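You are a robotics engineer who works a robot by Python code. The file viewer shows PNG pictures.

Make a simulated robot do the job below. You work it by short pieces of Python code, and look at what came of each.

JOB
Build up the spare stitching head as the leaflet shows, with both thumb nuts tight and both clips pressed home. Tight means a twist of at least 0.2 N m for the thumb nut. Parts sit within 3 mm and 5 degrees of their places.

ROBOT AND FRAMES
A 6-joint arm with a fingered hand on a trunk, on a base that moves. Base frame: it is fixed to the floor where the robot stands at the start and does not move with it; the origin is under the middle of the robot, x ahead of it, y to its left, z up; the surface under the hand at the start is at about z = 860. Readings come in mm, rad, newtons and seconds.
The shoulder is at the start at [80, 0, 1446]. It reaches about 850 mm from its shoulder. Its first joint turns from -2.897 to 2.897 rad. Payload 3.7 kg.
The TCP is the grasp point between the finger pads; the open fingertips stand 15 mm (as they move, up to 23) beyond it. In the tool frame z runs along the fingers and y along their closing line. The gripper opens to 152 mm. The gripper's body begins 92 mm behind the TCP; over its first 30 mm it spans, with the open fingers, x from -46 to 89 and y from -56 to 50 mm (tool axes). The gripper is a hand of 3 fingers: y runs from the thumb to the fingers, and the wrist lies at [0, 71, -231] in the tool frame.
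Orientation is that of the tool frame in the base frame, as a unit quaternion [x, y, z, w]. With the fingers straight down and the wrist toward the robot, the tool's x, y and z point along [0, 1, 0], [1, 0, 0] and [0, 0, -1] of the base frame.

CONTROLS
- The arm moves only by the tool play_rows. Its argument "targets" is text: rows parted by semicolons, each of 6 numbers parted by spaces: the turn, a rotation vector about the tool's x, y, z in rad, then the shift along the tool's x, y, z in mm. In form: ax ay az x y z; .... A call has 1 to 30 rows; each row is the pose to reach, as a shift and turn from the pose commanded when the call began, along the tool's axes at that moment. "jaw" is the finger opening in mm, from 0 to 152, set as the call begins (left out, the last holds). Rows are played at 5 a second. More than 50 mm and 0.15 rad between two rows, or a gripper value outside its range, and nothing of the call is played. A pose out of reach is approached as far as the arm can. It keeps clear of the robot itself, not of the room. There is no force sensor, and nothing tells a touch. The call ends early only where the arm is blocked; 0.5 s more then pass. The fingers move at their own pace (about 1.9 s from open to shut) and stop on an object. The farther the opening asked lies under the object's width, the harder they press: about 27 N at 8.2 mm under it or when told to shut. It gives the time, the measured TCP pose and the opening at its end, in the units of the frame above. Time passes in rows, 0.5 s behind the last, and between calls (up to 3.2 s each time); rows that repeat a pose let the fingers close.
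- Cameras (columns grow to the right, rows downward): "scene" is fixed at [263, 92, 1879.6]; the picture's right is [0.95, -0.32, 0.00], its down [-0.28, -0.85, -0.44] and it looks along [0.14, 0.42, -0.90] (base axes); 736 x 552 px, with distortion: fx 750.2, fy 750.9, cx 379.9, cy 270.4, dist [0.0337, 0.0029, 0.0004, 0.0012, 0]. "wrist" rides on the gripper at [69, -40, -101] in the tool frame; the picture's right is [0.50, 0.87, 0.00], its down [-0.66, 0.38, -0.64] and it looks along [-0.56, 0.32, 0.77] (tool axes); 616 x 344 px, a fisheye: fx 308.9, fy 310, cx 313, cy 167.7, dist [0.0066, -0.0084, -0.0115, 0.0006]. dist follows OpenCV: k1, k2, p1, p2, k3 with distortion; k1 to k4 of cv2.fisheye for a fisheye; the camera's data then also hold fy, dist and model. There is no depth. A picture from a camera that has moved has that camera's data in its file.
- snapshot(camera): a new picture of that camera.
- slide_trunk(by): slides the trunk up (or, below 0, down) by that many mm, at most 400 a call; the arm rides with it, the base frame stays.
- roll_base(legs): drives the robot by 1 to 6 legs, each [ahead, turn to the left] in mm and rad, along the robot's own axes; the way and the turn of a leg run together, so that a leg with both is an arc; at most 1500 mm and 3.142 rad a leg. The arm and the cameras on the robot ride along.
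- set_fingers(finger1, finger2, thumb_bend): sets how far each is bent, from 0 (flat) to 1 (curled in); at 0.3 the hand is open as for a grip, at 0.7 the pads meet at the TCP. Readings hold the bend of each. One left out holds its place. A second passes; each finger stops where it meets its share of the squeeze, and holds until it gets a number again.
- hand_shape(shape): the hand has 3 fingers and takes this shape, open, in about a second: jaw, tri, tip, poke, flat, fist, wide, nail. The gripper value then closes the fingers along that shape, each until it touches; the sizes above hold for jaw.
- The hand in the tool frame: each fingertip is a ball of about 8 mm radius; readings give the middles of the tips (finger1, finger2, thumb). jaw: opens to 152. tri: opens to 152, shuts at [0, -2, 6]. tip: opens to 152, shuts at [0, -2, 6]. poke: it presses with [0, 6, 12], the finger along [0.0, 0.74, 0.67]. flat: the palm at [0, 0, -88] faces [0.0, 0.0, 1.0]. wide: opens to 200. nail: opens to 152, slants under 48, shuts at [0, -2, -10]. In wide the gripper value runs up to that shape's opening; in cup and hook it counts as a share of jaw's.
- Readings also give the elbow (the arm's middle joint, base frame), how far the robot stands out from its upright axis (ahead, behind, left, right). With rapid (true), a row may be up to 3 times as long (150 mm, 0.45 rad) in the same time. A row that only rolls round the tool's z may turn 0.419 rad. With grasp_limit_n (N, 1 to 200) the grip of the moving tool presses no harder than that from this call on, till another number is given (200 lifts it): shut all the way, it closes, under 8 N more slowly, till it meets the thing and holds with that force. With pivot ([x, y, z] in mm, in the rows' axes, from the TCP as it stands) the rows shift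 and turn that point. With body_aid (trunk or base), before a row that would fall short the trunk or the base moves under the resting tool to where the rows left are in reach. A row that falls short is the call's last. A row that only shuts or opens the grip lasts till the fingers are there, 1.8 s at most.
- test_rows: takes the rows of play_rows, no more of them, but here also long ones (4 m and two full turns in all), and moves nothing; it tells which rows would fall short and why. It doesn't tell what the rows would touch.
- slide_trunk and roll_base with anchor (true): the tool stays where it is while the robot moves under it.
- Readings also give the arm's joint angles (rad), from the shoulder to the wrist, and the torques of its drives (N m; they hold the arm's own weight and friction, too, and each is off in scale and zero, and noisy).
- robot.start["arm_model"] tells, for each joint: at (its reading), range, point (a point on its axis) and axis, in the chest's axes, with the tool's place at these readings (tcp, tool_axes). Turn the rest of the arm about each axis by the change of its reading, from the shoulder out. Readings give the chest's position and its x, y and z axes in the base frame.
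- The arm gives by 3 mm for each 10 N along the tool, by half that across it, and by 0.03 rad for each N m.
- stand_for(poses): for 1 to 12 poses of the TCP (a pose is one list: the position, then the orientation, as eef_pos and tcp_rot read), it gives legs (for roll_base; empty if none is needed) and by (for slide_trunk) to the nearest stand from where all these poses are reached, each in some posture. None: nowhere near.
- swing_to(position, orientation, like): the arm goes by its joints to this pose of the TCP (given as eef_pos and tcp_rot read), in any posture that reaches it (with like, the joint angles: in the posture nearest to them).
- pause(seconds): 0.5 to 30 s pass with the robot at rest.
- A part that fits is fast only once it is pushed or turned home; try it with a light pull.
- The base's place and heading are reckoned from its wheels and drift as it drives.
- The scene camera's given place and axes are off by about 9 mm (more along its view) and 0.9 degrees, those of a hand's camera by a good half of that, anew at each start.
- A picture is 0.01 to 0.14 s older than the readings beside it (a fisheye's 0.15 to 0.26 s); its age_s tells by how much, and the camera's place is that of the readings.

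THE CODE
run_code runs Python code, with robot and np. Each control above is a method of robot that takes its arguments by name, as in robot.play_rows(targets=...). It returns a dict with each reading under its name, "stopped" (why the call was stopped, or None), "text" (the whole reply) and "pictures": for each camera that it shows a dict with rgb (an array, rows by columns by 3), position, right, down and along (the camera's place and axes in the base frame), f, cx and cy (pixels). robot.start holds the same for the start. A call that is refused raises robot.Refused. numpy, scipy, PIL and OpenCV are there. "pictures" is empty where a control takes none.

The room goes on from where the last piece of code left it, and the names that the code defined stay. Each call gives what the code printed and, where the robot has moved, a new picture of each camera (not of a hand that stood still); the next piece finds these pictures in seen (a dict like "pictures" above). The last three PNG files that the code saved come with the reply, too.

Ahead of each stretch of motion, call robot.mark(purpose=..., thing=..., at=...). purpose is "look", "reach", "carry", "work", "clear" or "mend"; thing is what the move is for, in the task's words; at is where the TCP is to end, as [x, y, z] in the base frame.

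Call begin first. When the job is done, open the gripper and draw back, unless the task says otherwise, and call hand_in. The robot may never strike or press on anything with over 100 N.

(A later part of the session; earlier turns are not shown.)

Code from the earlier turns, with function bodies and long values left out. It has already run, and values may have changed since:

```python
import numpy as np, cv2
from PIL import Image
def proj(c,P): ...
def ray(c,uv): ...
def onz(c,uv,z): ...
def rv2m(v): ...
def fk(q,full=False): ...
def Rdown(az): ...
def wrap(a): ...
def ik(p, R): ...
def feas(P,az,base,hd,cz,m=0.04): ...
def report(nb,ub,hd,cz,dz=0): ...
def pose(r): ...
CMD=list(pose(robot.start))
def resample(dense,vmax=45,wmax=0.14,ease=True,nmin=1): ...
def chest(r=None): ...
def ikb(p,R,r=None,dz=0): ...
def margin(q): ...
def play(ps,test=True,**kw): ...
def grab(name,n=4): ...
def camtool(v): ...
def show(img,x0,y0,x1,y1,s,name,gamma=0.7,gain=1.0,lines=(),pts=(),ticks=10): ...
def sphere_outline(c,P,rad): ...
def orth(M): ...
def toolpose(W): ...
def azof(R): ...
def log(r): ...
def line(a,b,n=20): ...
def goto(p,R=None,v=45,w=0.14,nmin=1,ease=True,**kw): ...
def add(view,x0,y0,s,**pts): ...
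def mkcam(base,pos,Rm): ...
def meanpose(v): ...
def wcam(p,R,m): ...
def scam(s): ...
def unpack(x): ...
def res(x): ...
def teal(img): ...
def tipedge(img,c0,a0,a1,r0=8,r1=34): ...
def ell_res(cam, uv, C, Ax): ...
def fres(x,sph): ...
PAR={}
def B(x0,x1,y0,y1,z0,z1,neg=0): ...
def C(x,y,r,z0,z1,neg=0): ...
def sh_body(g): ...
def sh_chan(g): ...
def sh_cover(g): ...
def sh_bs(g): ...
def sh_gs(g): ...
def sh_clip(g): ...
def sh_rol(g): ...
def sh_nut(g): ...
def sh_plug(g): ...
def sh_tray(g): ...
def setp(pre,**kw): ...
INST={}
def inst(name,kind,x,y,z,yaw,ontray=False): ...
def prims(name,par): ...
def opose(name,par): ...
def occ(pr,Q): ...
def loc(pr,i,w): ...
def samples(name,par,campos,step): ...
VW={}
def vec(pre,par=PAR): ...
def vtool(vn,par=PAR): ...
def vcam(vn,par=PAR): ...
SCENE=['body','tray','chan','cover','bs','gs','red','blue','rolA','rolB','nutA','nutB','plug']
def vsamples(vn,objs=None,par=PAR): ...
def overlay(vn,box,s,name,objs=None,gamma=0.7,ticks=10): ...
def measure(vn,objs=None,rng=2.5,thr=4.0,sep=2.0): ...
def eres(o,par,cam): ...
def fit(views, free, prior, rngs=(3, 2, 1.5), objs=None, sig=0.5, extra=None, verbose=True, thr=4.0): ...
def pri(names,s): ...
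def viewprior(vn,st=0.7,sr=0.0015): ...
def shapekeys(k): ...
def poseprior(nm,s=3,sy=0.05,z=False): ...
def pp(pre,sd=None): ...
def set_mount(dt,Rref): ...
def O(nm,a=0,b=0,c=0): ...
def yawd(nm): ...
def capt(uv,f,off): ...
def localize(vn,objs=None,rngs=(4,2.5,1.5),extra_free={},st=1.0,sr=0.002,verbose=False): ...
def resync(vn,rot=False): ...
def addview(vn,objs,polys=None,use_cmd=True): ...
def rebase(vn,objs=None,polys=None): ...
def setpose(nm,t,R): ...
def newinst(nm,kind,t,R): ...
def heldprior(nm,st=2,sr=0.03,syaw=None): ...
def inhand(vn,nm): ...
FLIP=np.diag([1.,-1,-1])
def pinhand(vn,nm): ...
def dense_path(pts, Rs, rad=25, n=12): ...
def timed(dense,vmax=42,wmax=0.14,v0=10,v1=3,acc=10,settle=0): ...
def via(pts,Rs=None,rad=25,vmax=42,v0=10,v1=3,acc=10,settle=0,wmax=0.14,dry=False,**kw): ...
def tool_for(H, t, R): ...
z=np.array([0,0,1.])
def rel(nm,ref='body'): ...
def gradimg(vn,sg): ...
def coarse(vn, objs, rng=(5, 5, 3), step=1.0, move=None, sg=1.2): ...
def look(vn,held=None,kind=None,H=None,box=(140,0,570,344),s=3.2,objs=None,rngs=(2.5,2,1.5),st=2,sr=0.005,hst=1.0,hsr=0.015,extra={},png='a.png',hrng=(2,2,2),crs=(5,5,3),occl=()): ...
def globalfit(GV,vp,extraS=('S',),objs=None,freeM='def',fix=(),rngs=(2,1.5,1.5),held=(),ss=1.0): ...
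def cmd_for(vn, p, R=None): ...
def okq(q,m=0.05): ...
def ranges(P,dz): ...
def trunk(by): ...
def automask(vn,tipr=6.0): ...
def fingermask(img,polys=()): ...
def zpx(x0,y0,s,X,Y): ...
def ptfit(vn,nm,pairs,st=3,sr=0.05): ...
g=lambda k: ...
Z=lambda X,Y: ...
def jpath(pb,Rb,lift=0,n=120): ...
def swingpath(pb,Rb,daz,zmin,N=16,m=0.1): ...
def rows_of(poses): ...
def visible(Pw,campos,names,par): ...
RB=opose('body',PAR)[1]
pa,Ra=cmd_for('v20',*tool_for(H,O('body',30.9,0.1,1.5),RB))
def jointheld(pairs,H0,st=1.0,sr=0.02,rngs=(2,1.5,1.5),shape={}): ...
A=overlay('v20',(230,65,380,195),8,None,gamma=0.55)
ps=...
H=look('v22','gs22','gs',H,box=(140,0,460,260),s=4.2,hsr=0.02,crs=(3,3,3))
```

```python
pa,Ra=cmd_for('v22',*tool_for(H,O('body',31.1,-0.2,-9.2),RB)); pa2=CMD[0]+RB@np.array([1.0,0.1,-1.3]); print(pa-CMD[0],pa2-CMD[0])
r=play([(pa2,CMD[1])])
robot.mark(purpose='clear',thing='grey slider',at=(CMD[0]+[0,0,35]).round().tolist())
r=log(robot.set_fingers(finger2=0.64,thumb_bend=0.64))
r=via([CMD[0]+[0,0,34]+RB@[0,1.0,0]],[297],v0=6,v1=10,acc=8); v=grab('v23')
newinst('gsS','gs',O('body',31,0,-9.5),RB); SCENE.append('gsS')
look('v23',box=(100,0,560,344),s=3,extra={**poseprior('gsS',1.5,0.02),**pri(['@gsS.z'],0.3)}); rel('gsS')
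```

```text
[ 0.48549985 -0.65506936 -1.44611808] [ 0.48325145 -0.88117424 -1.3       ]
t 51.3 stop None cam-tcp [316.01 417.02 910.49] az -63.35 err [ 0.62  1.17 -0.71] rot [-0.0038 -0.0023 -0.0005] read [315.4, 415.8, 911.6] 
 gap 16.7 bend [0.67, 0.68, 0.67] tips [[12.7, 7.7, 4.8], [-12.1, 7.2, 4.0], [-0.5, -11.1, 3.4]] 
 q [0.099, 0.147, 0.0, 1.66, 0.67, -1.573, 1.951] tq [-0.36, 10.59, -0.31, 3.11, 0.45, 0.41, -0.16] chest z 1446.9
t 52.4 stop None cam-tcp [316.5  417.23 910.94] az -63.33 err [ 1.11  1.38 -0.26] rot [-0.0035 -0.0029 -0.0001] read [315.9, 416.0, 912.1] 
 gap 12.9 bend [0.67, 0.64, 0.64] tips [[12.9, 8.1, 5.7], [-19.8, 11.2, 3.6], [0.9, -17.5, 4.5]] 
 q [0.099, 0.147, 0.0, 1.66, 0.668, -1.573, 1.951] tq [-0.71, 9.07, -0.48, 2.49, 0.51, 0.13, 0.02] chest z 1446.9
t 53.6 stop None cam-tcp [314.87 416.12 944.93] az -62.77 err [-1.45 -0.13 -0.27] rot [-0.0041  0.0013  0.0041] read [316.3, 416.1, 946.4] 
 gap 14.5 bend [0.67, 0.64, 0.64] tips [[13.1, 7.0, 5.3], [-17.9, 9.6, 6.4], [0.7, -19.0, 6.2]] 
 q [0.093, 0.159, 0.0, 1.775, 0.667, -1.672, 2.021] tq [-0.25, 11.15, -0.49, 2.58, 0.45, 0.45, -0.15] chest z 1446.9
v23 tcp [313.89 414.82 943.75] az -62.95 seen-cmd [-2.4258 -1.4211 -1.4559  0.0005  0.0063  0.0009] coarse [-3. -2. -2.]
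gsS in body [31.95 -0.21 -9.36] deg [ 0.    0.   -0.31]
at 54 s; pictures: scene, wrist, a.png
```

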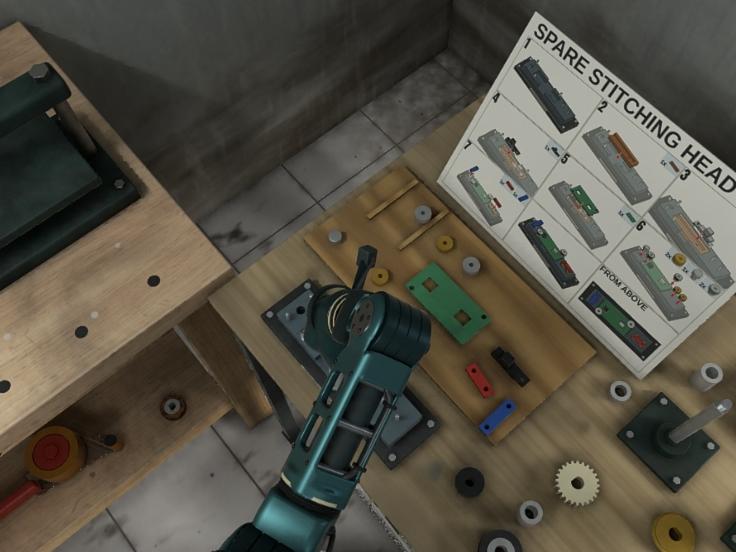

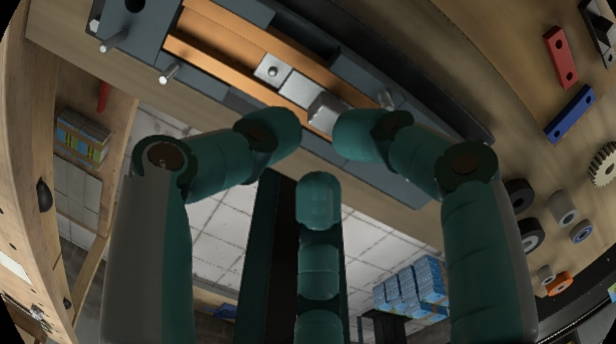

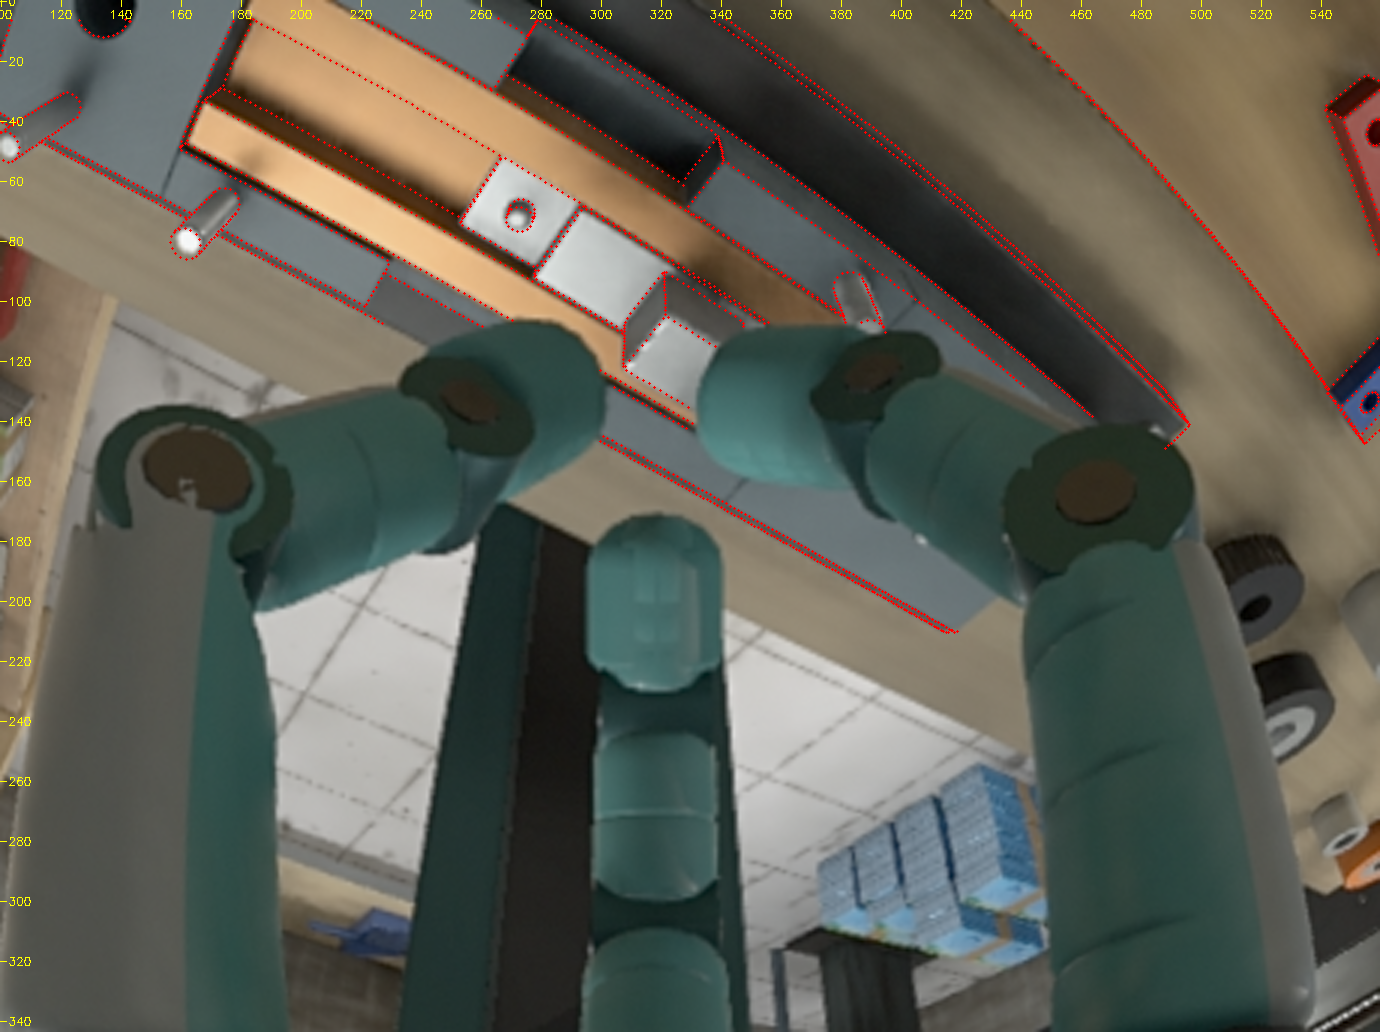

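```python
pg=O('bs',0,0,24.3)+opose('bs',PAR)[1]@[-3,0,0]; azb=yawd('bs')
robot.mark(purpose='reach',thing='black slider',at=pg.round().tolist())
ph=pg+[0,0,20]+[1.0,0.5,1.0]; pm=ph+[-25,6,26]
r=via([pm,ph],[azb,azb],rad=25,v0=14,v1=4,acc=12,jaw=34,settle=1); v=grab('v24')
look('v24',box=(100,0,560,344),s=3,extra=poseprior('bs',1.5,0.03)); pinhand('v24','bs'); pp('@bs')
```

```text
t 55.7 stop None cam-tcp [524.69 370.8  913.63] az -68.99 err [1.25 0.4  0.24] rot [-0.0061  0.0008  0.005 ] read [523.8, 370.9, 913.4] 
 gap 34.4 bend [0.61, 0.61, 0.61] tips [[22.3, 12.6, 5.9], [-21.5, 12.6, 6.2], [-0.8, -25.4, 5.8]] 
 q [0.457, 0.635, 0.0, 0.881, 0.695, -1.51, 1.564] tq [-0.11, 16.75, -0.42, 3.0, 0.49, 0.25, -0.19] chest z 1446.9
v24 tcp [522.65 370.11 914.36] az -68.97 seen-cmd [-0.79   -0.2798  0.9693 -0.0057  0.006   0.0052] coarse [-1. -1.  2.]
bs in hand [ 0.22  3.18 46.28] rot deg [ 0.49  0.2  90.2 ]
@bs x=523.71 y=366.96 z=0.00 yaw=-69.17 rx=0.00 ry=0.00
at 56 s; pictures: scene, wrist, a.png
```

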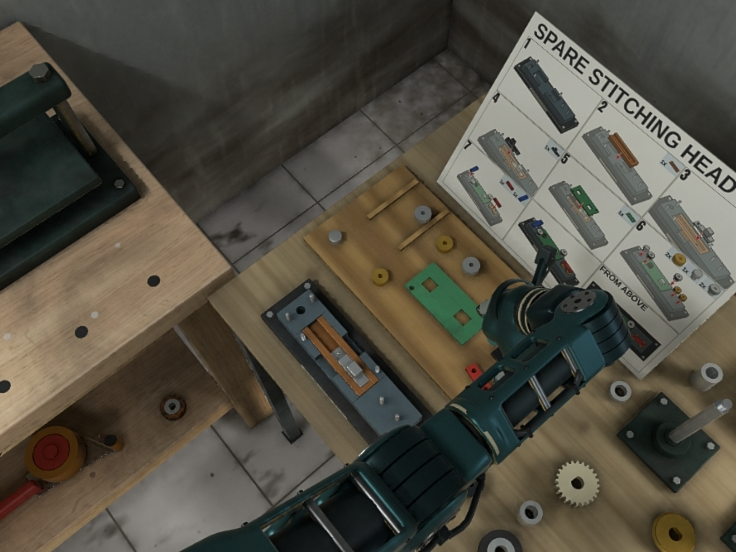

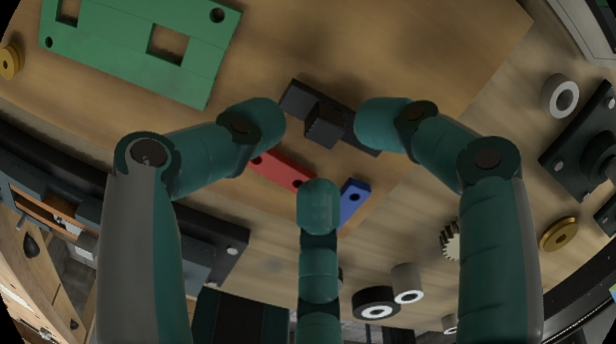

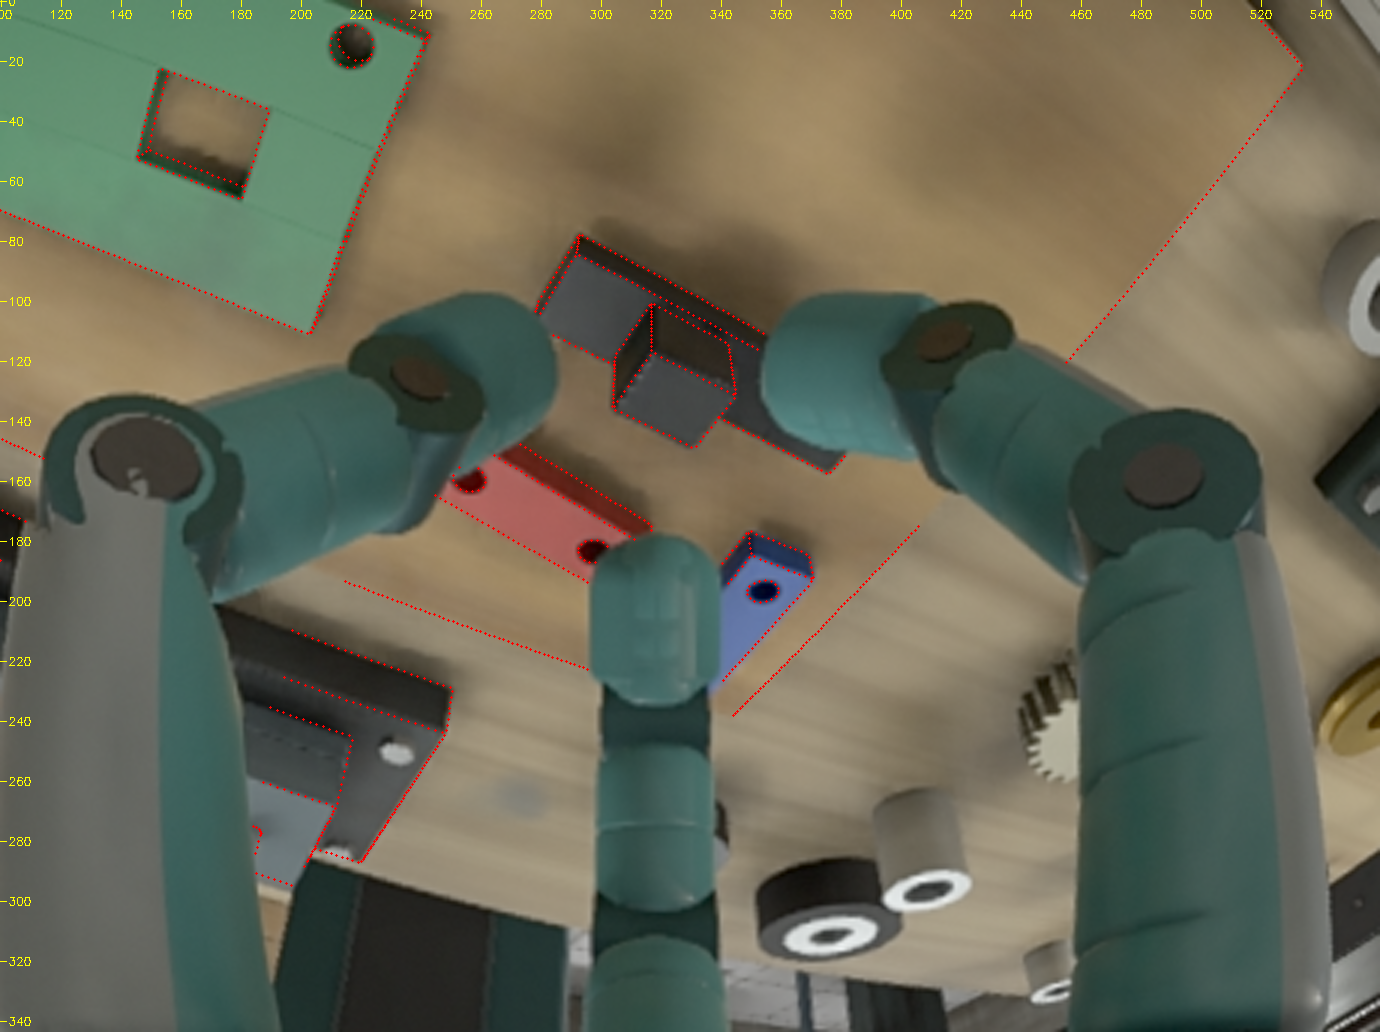

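```python
Rn=Rdown(yawd('bs')); pg=O('bs',-3.5,0,23.3)
pc,Rc_=cmd_for('v24',pg,Rn)
r=via([pc],[Rc_],v0=8,v1=3,acc=8)
r=play([tuple(CMD)],jaw=0,grasp_limit_n=16); v=grab('v25')
SCENE.remove('bs'); Hg=(Rn.T@(O('bs')-pg),Rn.T@opose('bs',PAR)[1])
H=look('v25','bs25','bs',Hg,box=(230,60,430,230),s=6.5,hsr=0.03,hrng=(3,3,1)); print(opose('bs25',PAR)[0]-O('bs')); pp('@bs25')
```

```text
t 56.8 stop None cam-tcp [525.13 370.43 890.04] az -69.45 err [ 1.87 -0.08 -0.38] rot [-0.0036  0.0035  0.0005] read [522.7, 371.4, 891.2] 
 gap 34.4 bend [0.61, 0.61, 0.61] tips [[22.3, 12.6, 5.9], [-21.5, 12.6, 6.2], [-0.8, -25.4, 5.8]] 
 q [0.459, 0.653, 0.0, 0.757, 0.71, -1.419, 1.496] tq [-0.18, 17.75, -0.4, 2.38, 0.52, 0.25, -0.24] chest z 1446.9
t 58.1 stop None cam-tcp [524.32 372.69 891.02] az -69.62 err [1.06 2.18 0.6 ] rot [-0.0006  0.0047 -0.0026] read [523.2, 371.5, 891.8] 
 gap 11.1 bend [0.67, 0.65, 0.68] tips [[11.3, 6.3, 6.1], [-15.4, 9.1, 5.2], [-0.4, -11.7, 6.2]] 
 q [0.459, 0.653, 0.0, 0.763, 0.71, -1.421, 1.497] tq [0.58, 16.04, -0.3, 1.8, 0.25, 0.2, -0.2] chest z 1448.1
v25 tcp [523.8  370.16 890.8 ] az -69.44 seen-cmd [ 0.543  -0.3526  0.3753 -0.0005  0.0061  0.0006] coarse [0. 0. 1.]
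bs25 in hand [-1.45  4.17 22.2 ] rot deg [-1.22 -2.57 90.66]
[ 0.19036353 -1.10059631  0.48262186]
@bs25 x=523.90 y=365.86 z=868.57 yaw=-70.11 rx=-2.32 ry=1.12
at 58 s; pictures: scene, wrist, a.png
```

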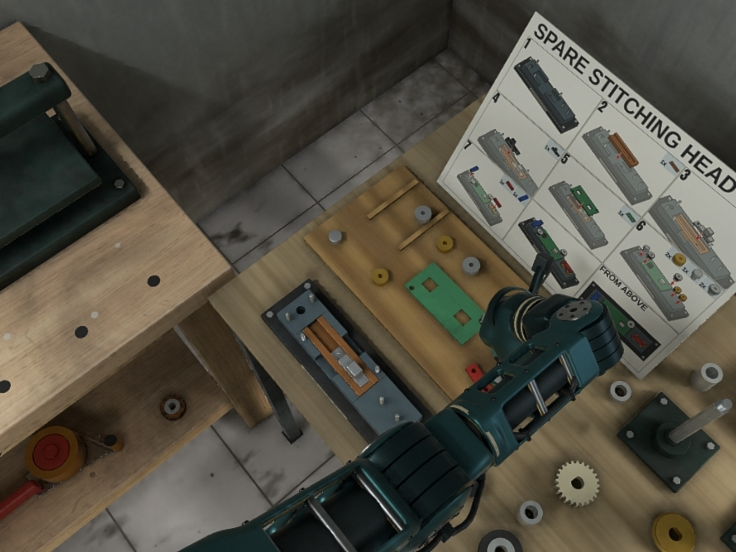

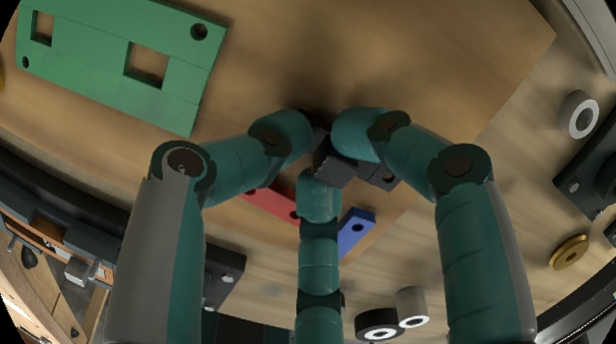

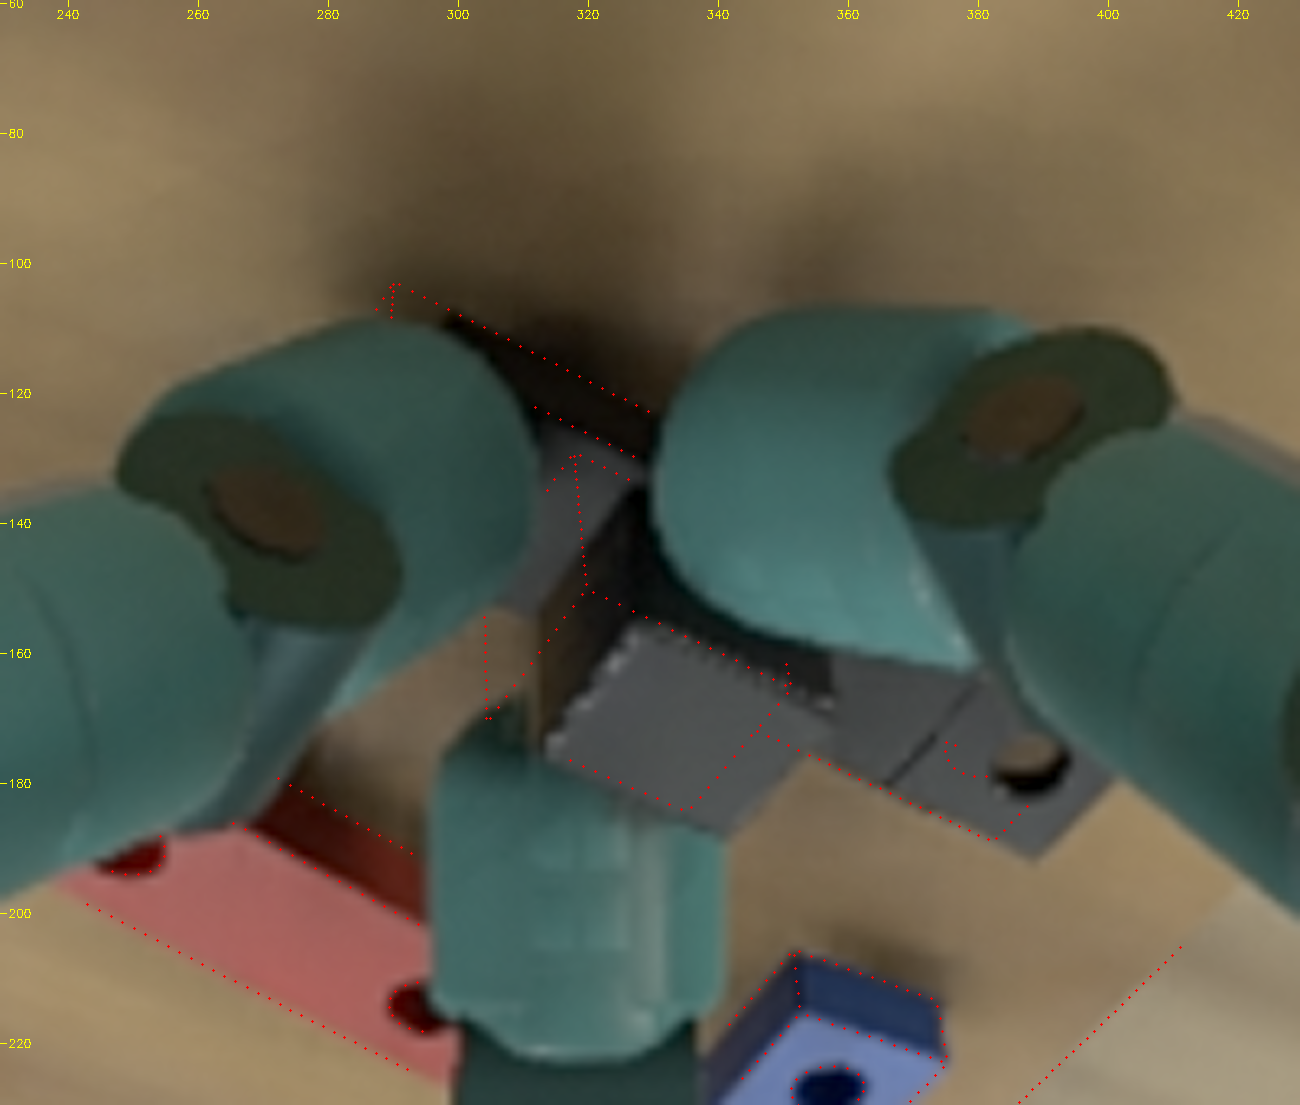

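```python
g=lambda k:PAR['bs.'+k]; Z=lambda X,Y:zpx(230,60,6.5,X,Y)
setpose('bs25',O('bs',4,0,0),opose('bs',PAR)[1])
ptfit('v25','bs25',[((-g('ll'),g('lw'),g('lh')),Z(641,622)),((-g('ll'),-g('lw'),g('lh')),Z(541,752)),((g('ll'),-g('lw'),g('lh')),Z(722,840)),((g('ll'),g('lw'),g('lh')),Z(838,708)),((g('a2'),-g('w'),g('h')),Z(1033,861)),((g('ha'),0,g('h')),Z(1031,764)),((-g('ll'),g('lw'),g('h')),Z(636,482))],st=0.5,sr=0.02)
hp=heldprior('bs25',0.7,0.02); fit(['v25'],list(hp),hp,rngs=(2,1.5),objs=['bs25']); H=pinhand('v25','bs25'); pp('@bs25'); print(PAR['@tray.z'])
overlay('v25',(230,60,430,230),6.5,'b.png')
robot.mark(purpose='carry',thing='black slider',at=O('body',-44,0,14).round().tolist())
pT,RT=cmd_for('v22',*tool_for(H,O('body',-36.9,0,6),RB)); print(pT,azof(RT),ikb(pT,RT))
p1=CMD[0].copy(); p1[2]=pT[2]+22
r=via([p1,pT+22*z,pT],[CMD[1],RT,RT],rad=16,vmax=42,acc=11,v0=8,settle=1); v=grab('v26')
H=look('v26','bs26','bs',H,box=(180,0,480,260),s=4.5,hsr=0.03,hrng=(3,3,1)); rel('bs26')
```

```text
ptfit res [-0.3 -0.1 -0.3 -0.7  1.8 -0.7  0.1  1.7  0.  -0.1 -0.2  0.4 -1.  -0.4]
rng 2 n 148 med 0.342
rng 1.5 n 149 med 0.304
bs25 in hand [-1.71  8.83 22.69] rot deg [-1.68 -1.54 90.14]
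@bs25 x=525.30 y=361.41 z=868.06 yaw=-69.58 rx=-1.95 ry=0.19
868.089941813405
[289.13845536 482.96448908 925.97823212] -66.62555196774339 [-0.10243898  0.20980435  1.63305302  0.56711963 -1.42376873  2.14563125]
t 61.4 stop None cam-tcp [288.54 483.58 925.6 ] az -66.37 err [-0.6   0.62 -0.38] rot [ 0.0013 -0.001   0.0045] read [288.4, 483.6, 926.2] 
 gap 11.3 bend [0.68, 0.66, 0.67] tips [[11.5, 6.6, 6.1], [-13.7, 7.9, 6.4], [-0.2, -10.9, 4.7]] 
 q [-0.101, 0.208, 0.0, 1.632, 0.569, -1.421, 2.14] tq [-0.1, 11.89, -0.36, 3.54, 0.42, 0.61, -0.21] chest z 1448.1
v26 tcp [287.21 482.87 924.77] az -66.48 seen-cmd [-1.9242 -0.0961 -1.211   0.0002  0.0055  0.0025] coarse [-2.  0. -2.]
bs26 in hand [-1.61 11.18 21.21] rot deg [-1.87  1.69 90.28]
bs26 in body [-35.26  -0.32   6.96] deg [ 2.02 -2.03  0.15]
at 61 s; pictures: scene, wrist, b.png, a.png
```

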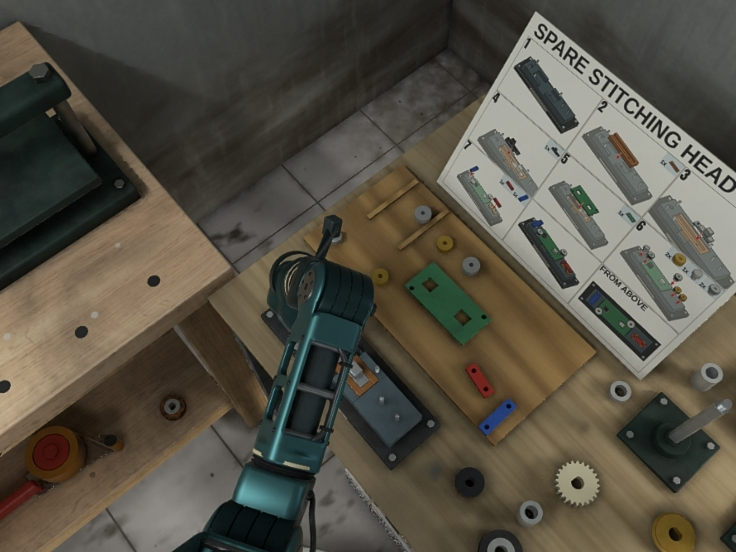

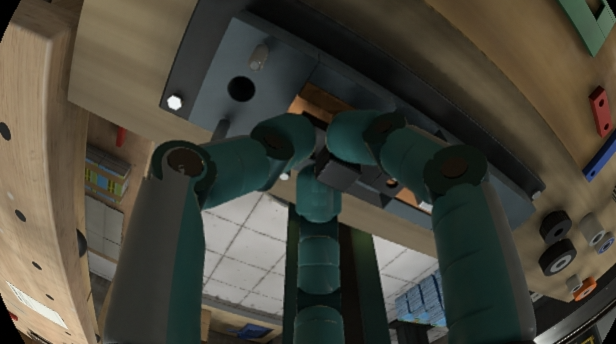

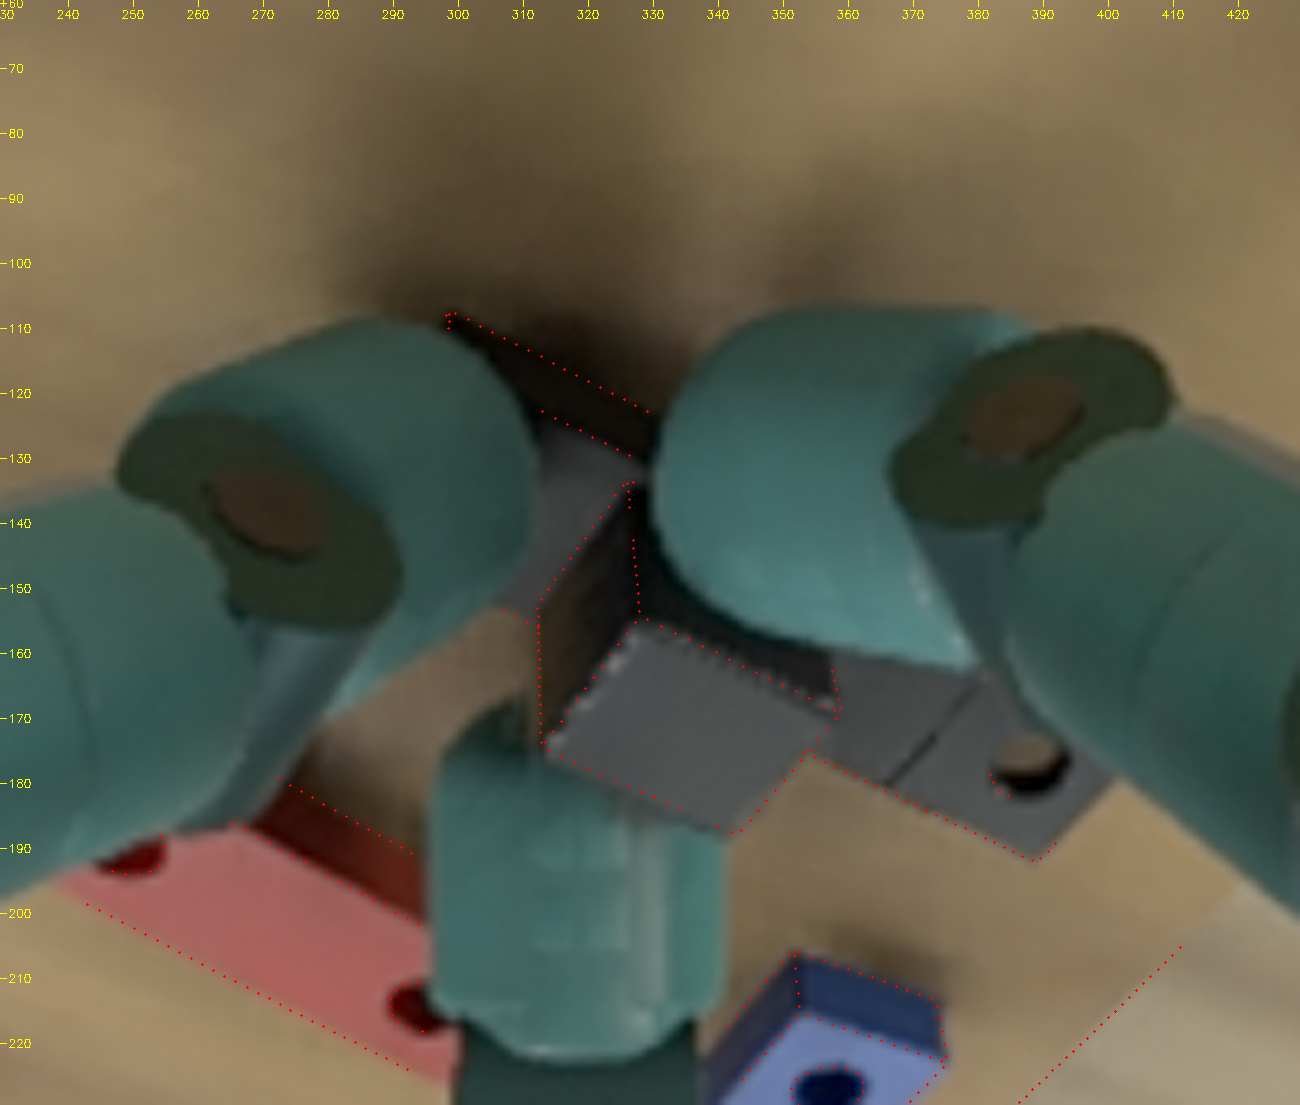

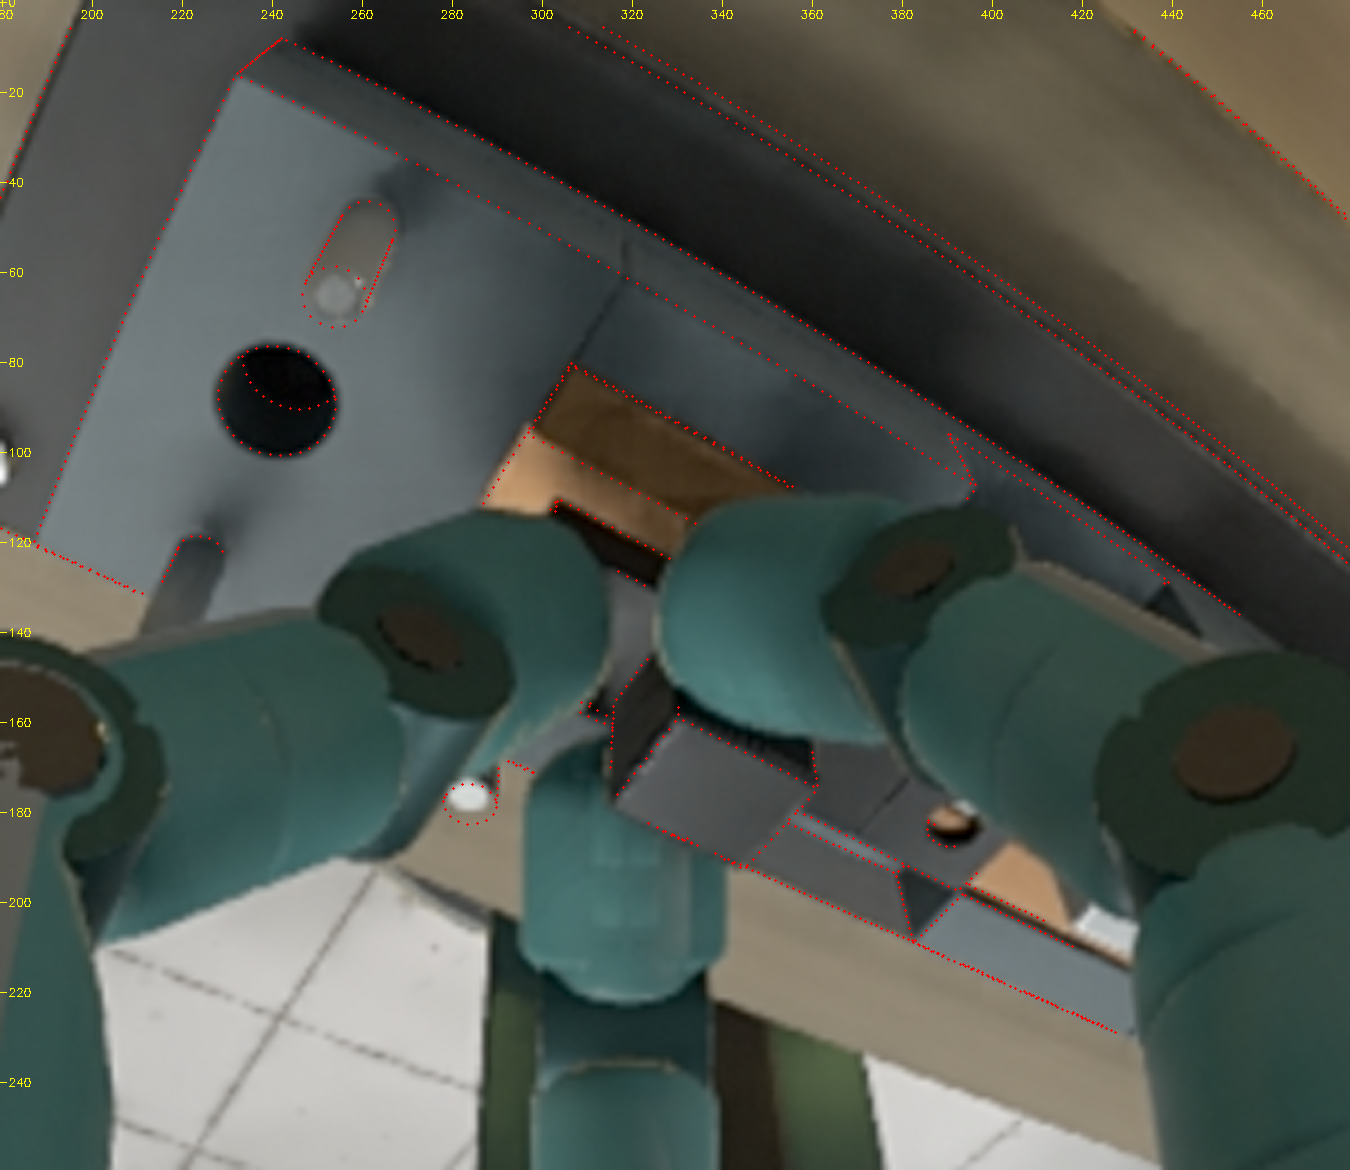

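```python
show(VW['v26']['img'],290,100,430,215,10,'a.png',gamma=0.5)
def edgesof(vn,nm):
    V=VW[vn]; m=V['mask']; V['mask']=np.zeros_like(m); S=vsamples(vn,[nm]); V['mask']=m; return [(o['uv'],(255,0,0)) for o in S]
show(VW['v26']['img'],290,100,430,215,10,'b.png',gamma=0.5,pts=edgesof('v26','bs26'))
```

```text
at 61 s; pictures: a.png, b.png
```

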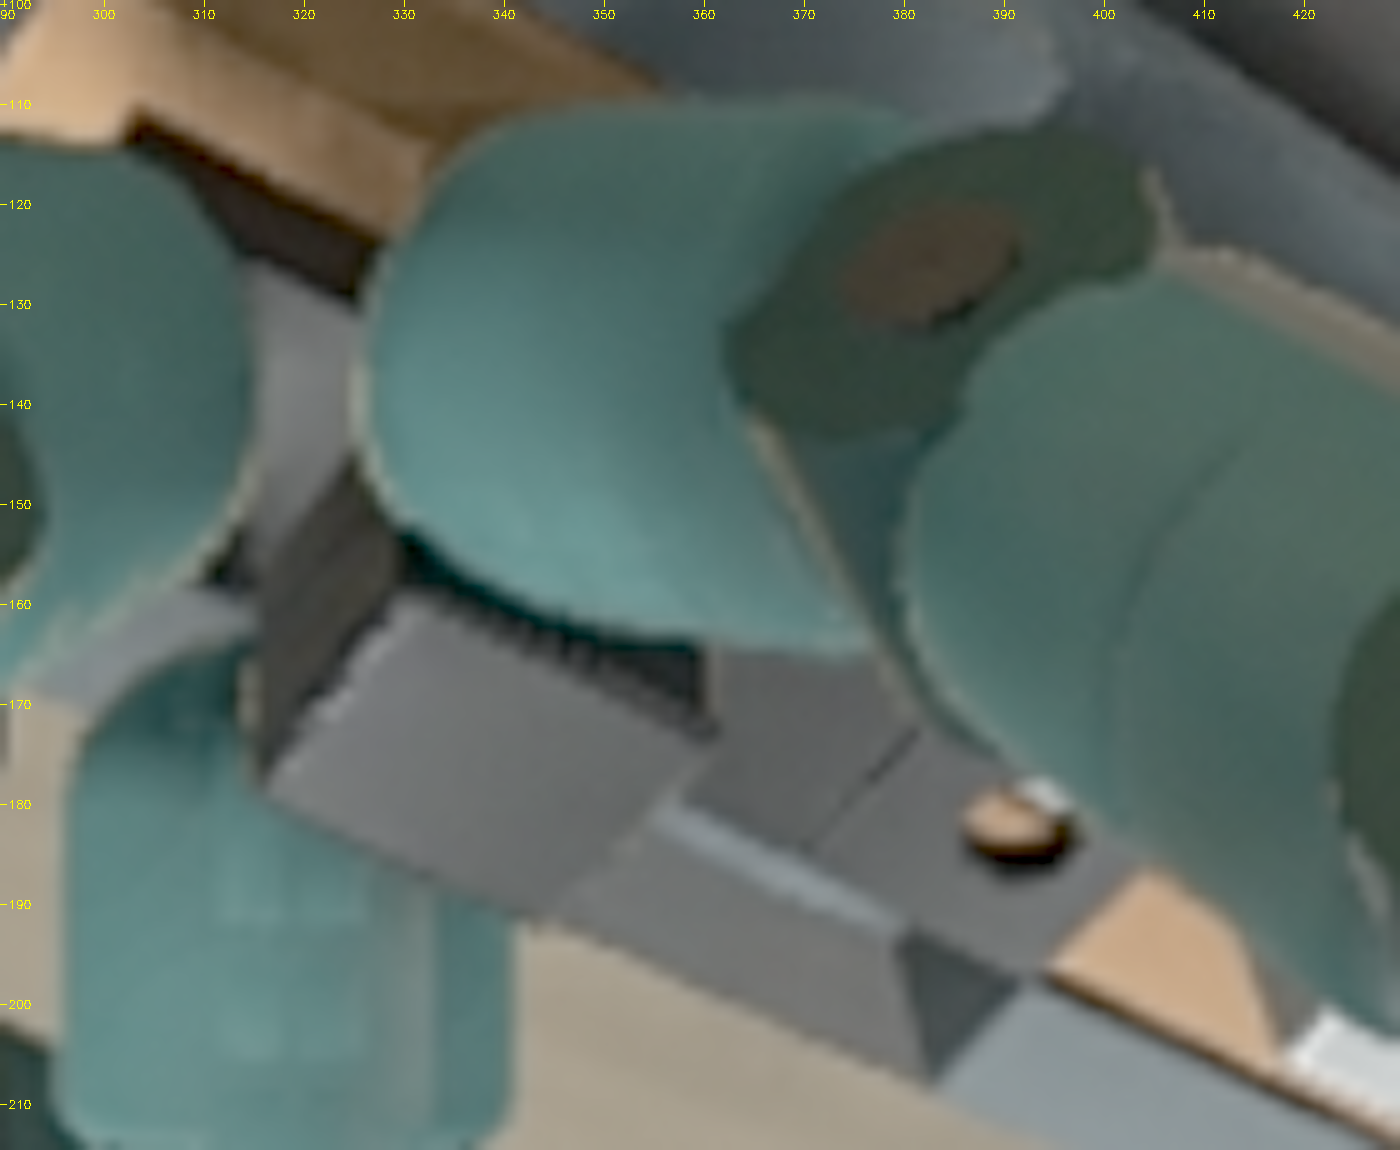

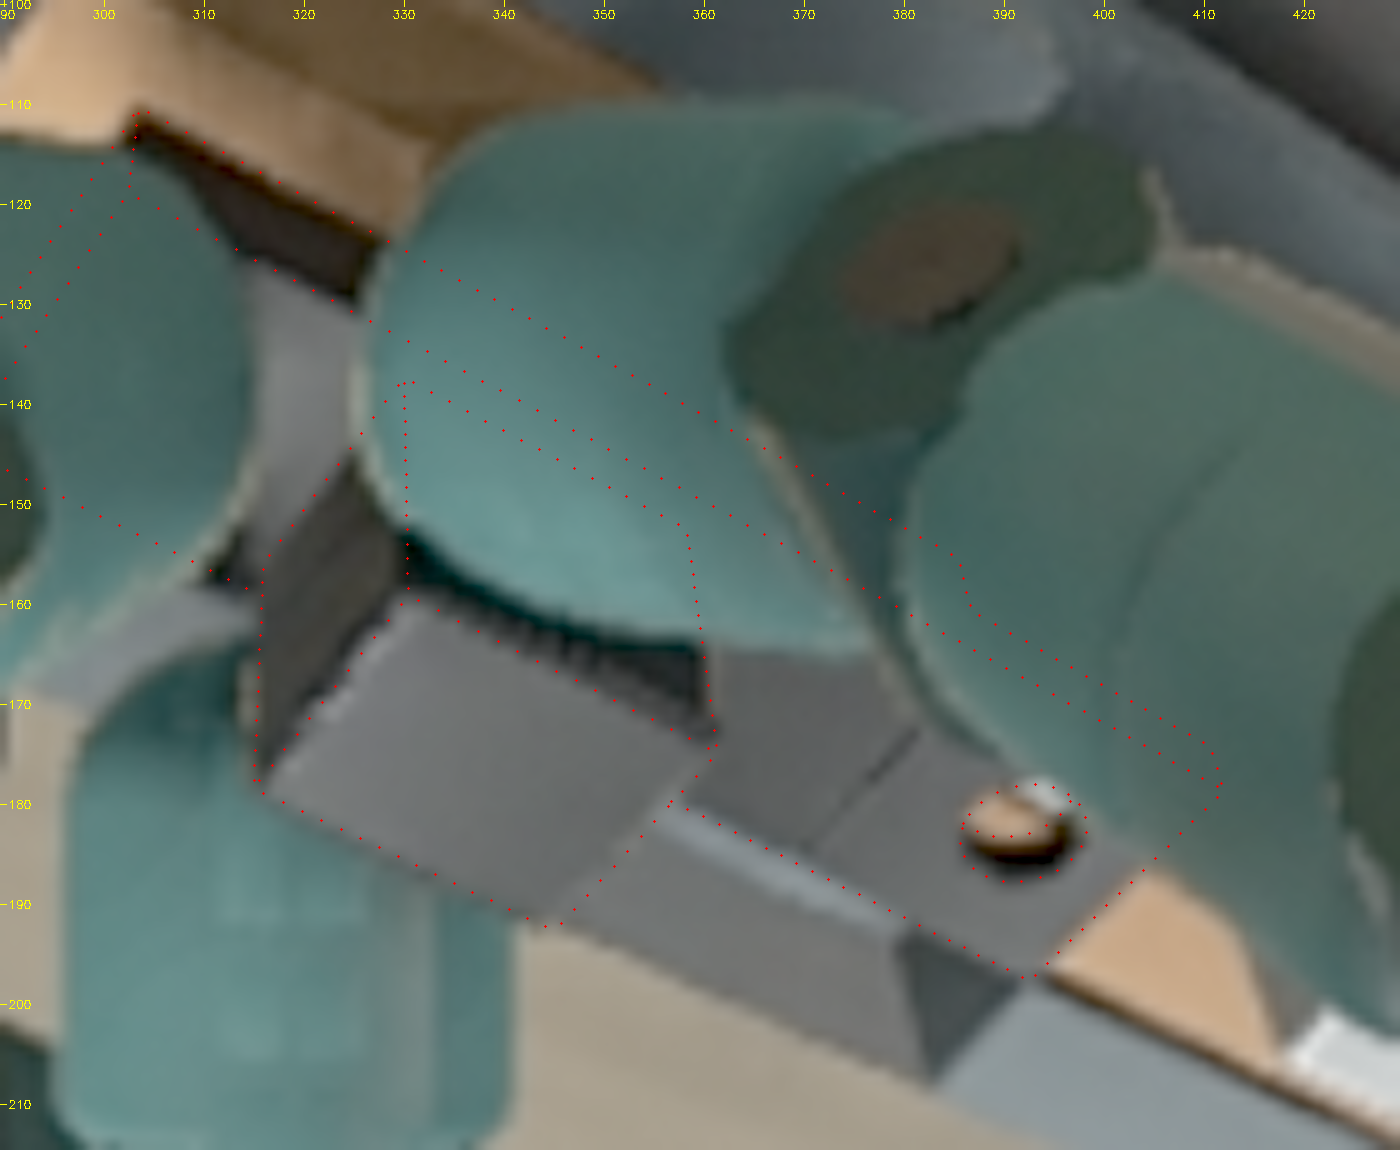

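```python
Rt=RB@rv2m(np.radians([0.5,-0.7,0]))
ps=[cmd_for('v26',*tool_for(H,O('body',*x),Rt)) for x in [(-36.7,0.3,3.5),(-37.0,0.7,0.6),(-37.0,0.7,0.6)]]
r=play(ps); v=grab('v27')
H=look('v27','bs27','bs',H,hsr=0.015,hst=0.7,hrng=(1.5,1.5,0),png=None,crs=(3,3,2)); rel('bs27')
show(VW['v27']['img'],280,90,430,215,9,'b.png',gamma=0.5,pts=edgesof('v27','bs27')+[(u,(0,255,255)) for u,c in edgesof('v27','chanS')+edgesof('v27','gsS')])
```

```text
t 62.5 stop None cam-tcp [291.41 484.69 918.96] az -66.77 err [ 1.27 -0.04 -0.88] rot [ 0.     -0.0042  0.0005] read [289.9, 484.4, 919.3] 
 gap 11.0 bend [0.68, 0.66, 0.67] tips [[11.5, 6.6, 6.1], [-13.7, 7.9, 6.4], [-0.2, -10.9, 4.7]] 
 q [-0.082, 0.216, 0.0, 1.59, 0.604, -1.405, 2.121] tq [-0.33, 11.64, -0.35, 3.57, 0.44, 0.57, -0.18] chest z 1448.1
v27 tcp [289.06 484.63 918.62] az -66.83 seen-cmd [-1.0796 -0.1137 -1.2184 -0.0023  0.0038 -0.0003] coarse [-2.  0. -2.]
bs27 in hand [-1.6  11.22 21.22] rot deg [-2.09  1.88 89.99]
bs27 in body [-36.56   1.47   0.61] deg [ 0.51 -1.13  0.12]
at 62 s; pictures: scene, wrist, b.png
```

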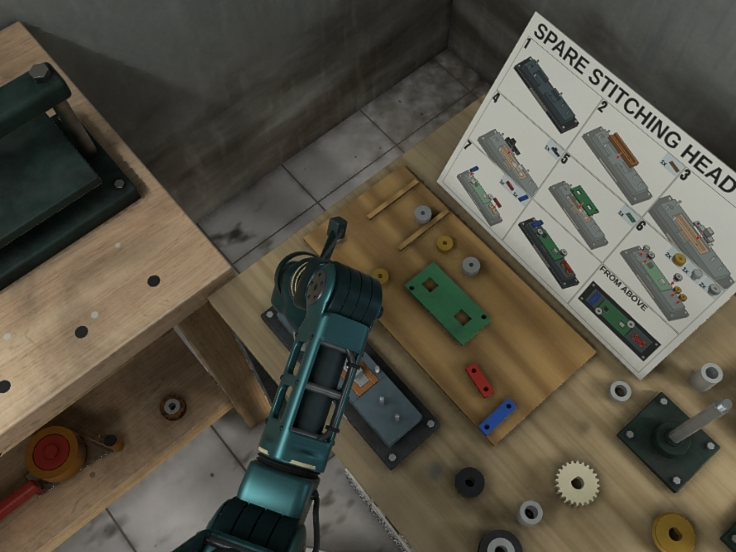

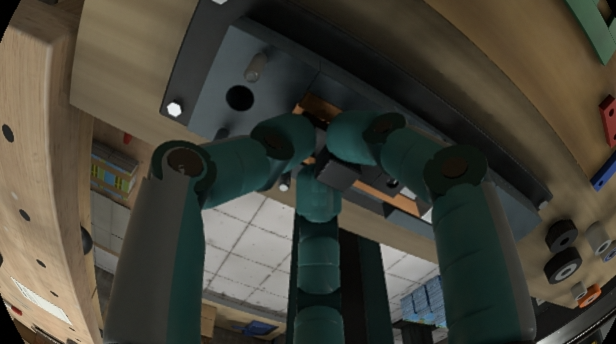

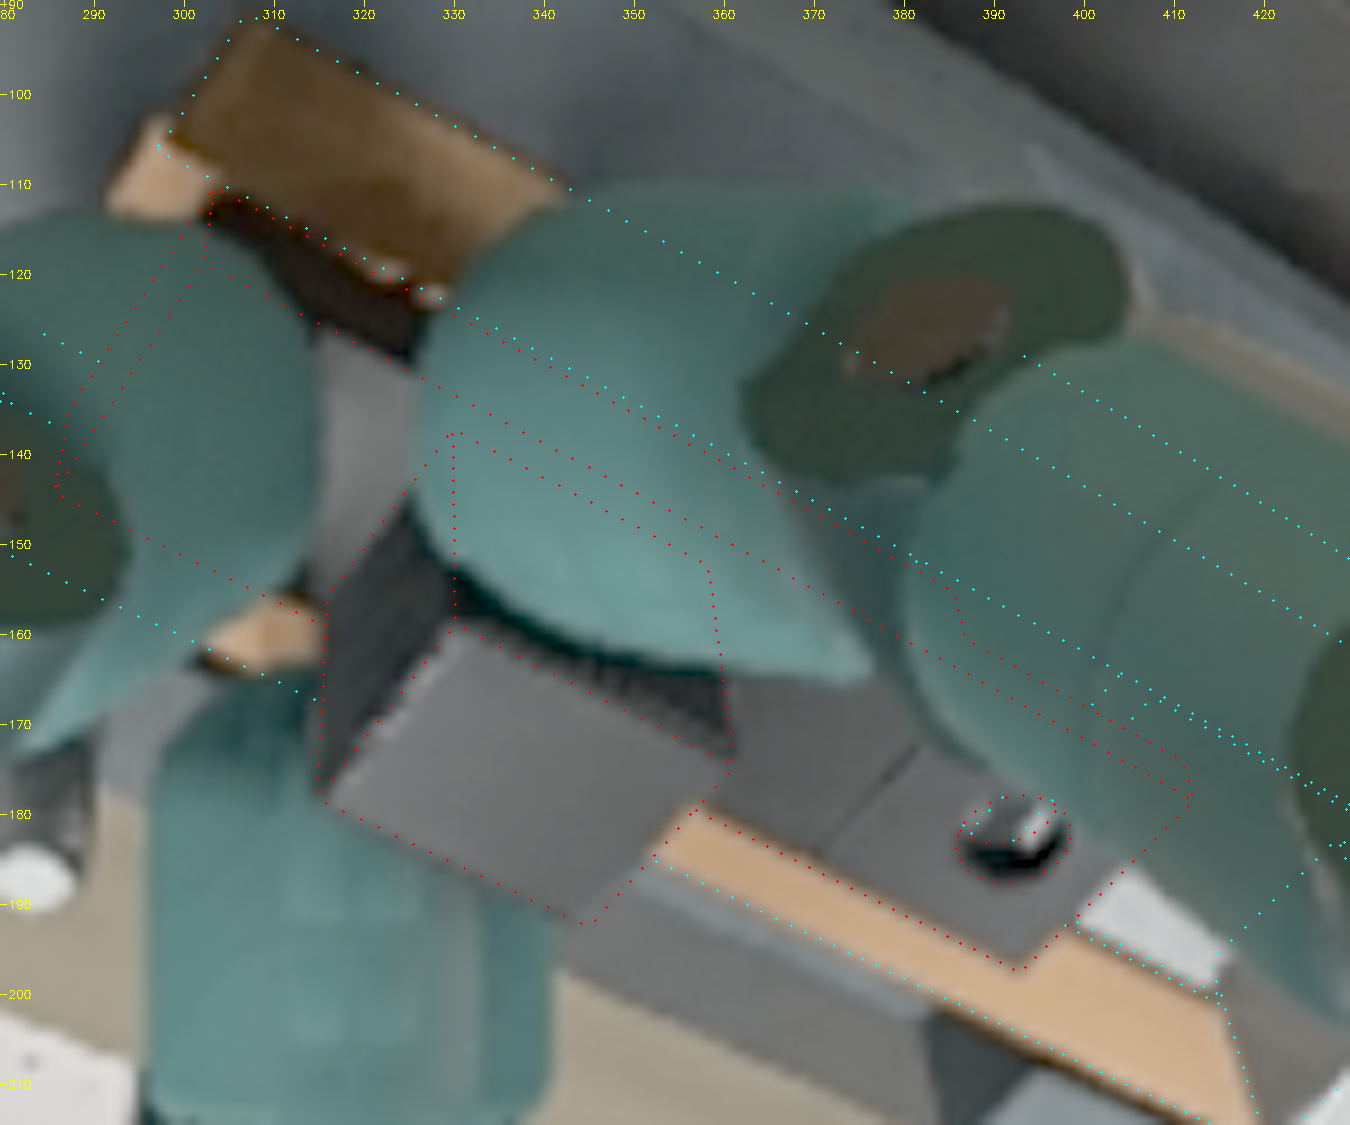

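```python
ps=[cmd_for('v27',*tool_for(H,O('body',*x),Rt)) for x in [(-36.8,0.3,-1.0),(-36.8,-0.2,-2.6),(-36.8,0.0,-5.2),(-36.8,0.05,-8),(-36.8,0.05,-8)]]
r=play(ps); v=grab('v28')
H=look('v28','bs28','bs',H,hsr=0.02,hst=0.7,hrng=(1.5,1.5,0),png=None,crs=(3,3,2)); rel('bs28')
show(VW['v28']['img'],280,90,430,215,9,'b.png',gamma=0.5,pts=edgesof('v28','bs28')+[(u,(0,255,255)) for u,c in edgesof('v28','chanS')+edgesof('v28','gsS')])
```

```text
t 64.0 stop None cam-tcp [289.38 484.74 912.34] az -66.77 err [0.55 0.48 1.03] rot [-0.0043  0.0017  0.0028] read [289.5, 484.9, 911.8] 
 gap 11.1 bend [0.68, 0.66, 0.67] tips [[11.5, 6.6, 6.1], [-13.7, 7.9, 6.4], [-0.2, -10.9, 4.7]] 
 q [-0.082, 0.215, 0.0, 1.564, 0.614, -1.384, 2.107] tq [-0.39, 10.69, -0.56, 2.49, 0.34, 0.46, -0.17] chest z 1448.1
v28 tcp [287.37 484.71 911.27] az -66.73 seen-cmd [-1.4648  0.445  -0.0339 -0.0087  0.009   0.0036] coarse [-2.  0. -1.]
bs28 in hand [-1.79 11.54 21.4 ] rot deg [-2.71  2.33 90.17]
bs28 in body [-37.06  -0.39  -6.96] deg [-0.02 -1.6   0.04]
at 64 s; pictures: scene, wrist, b.png
```

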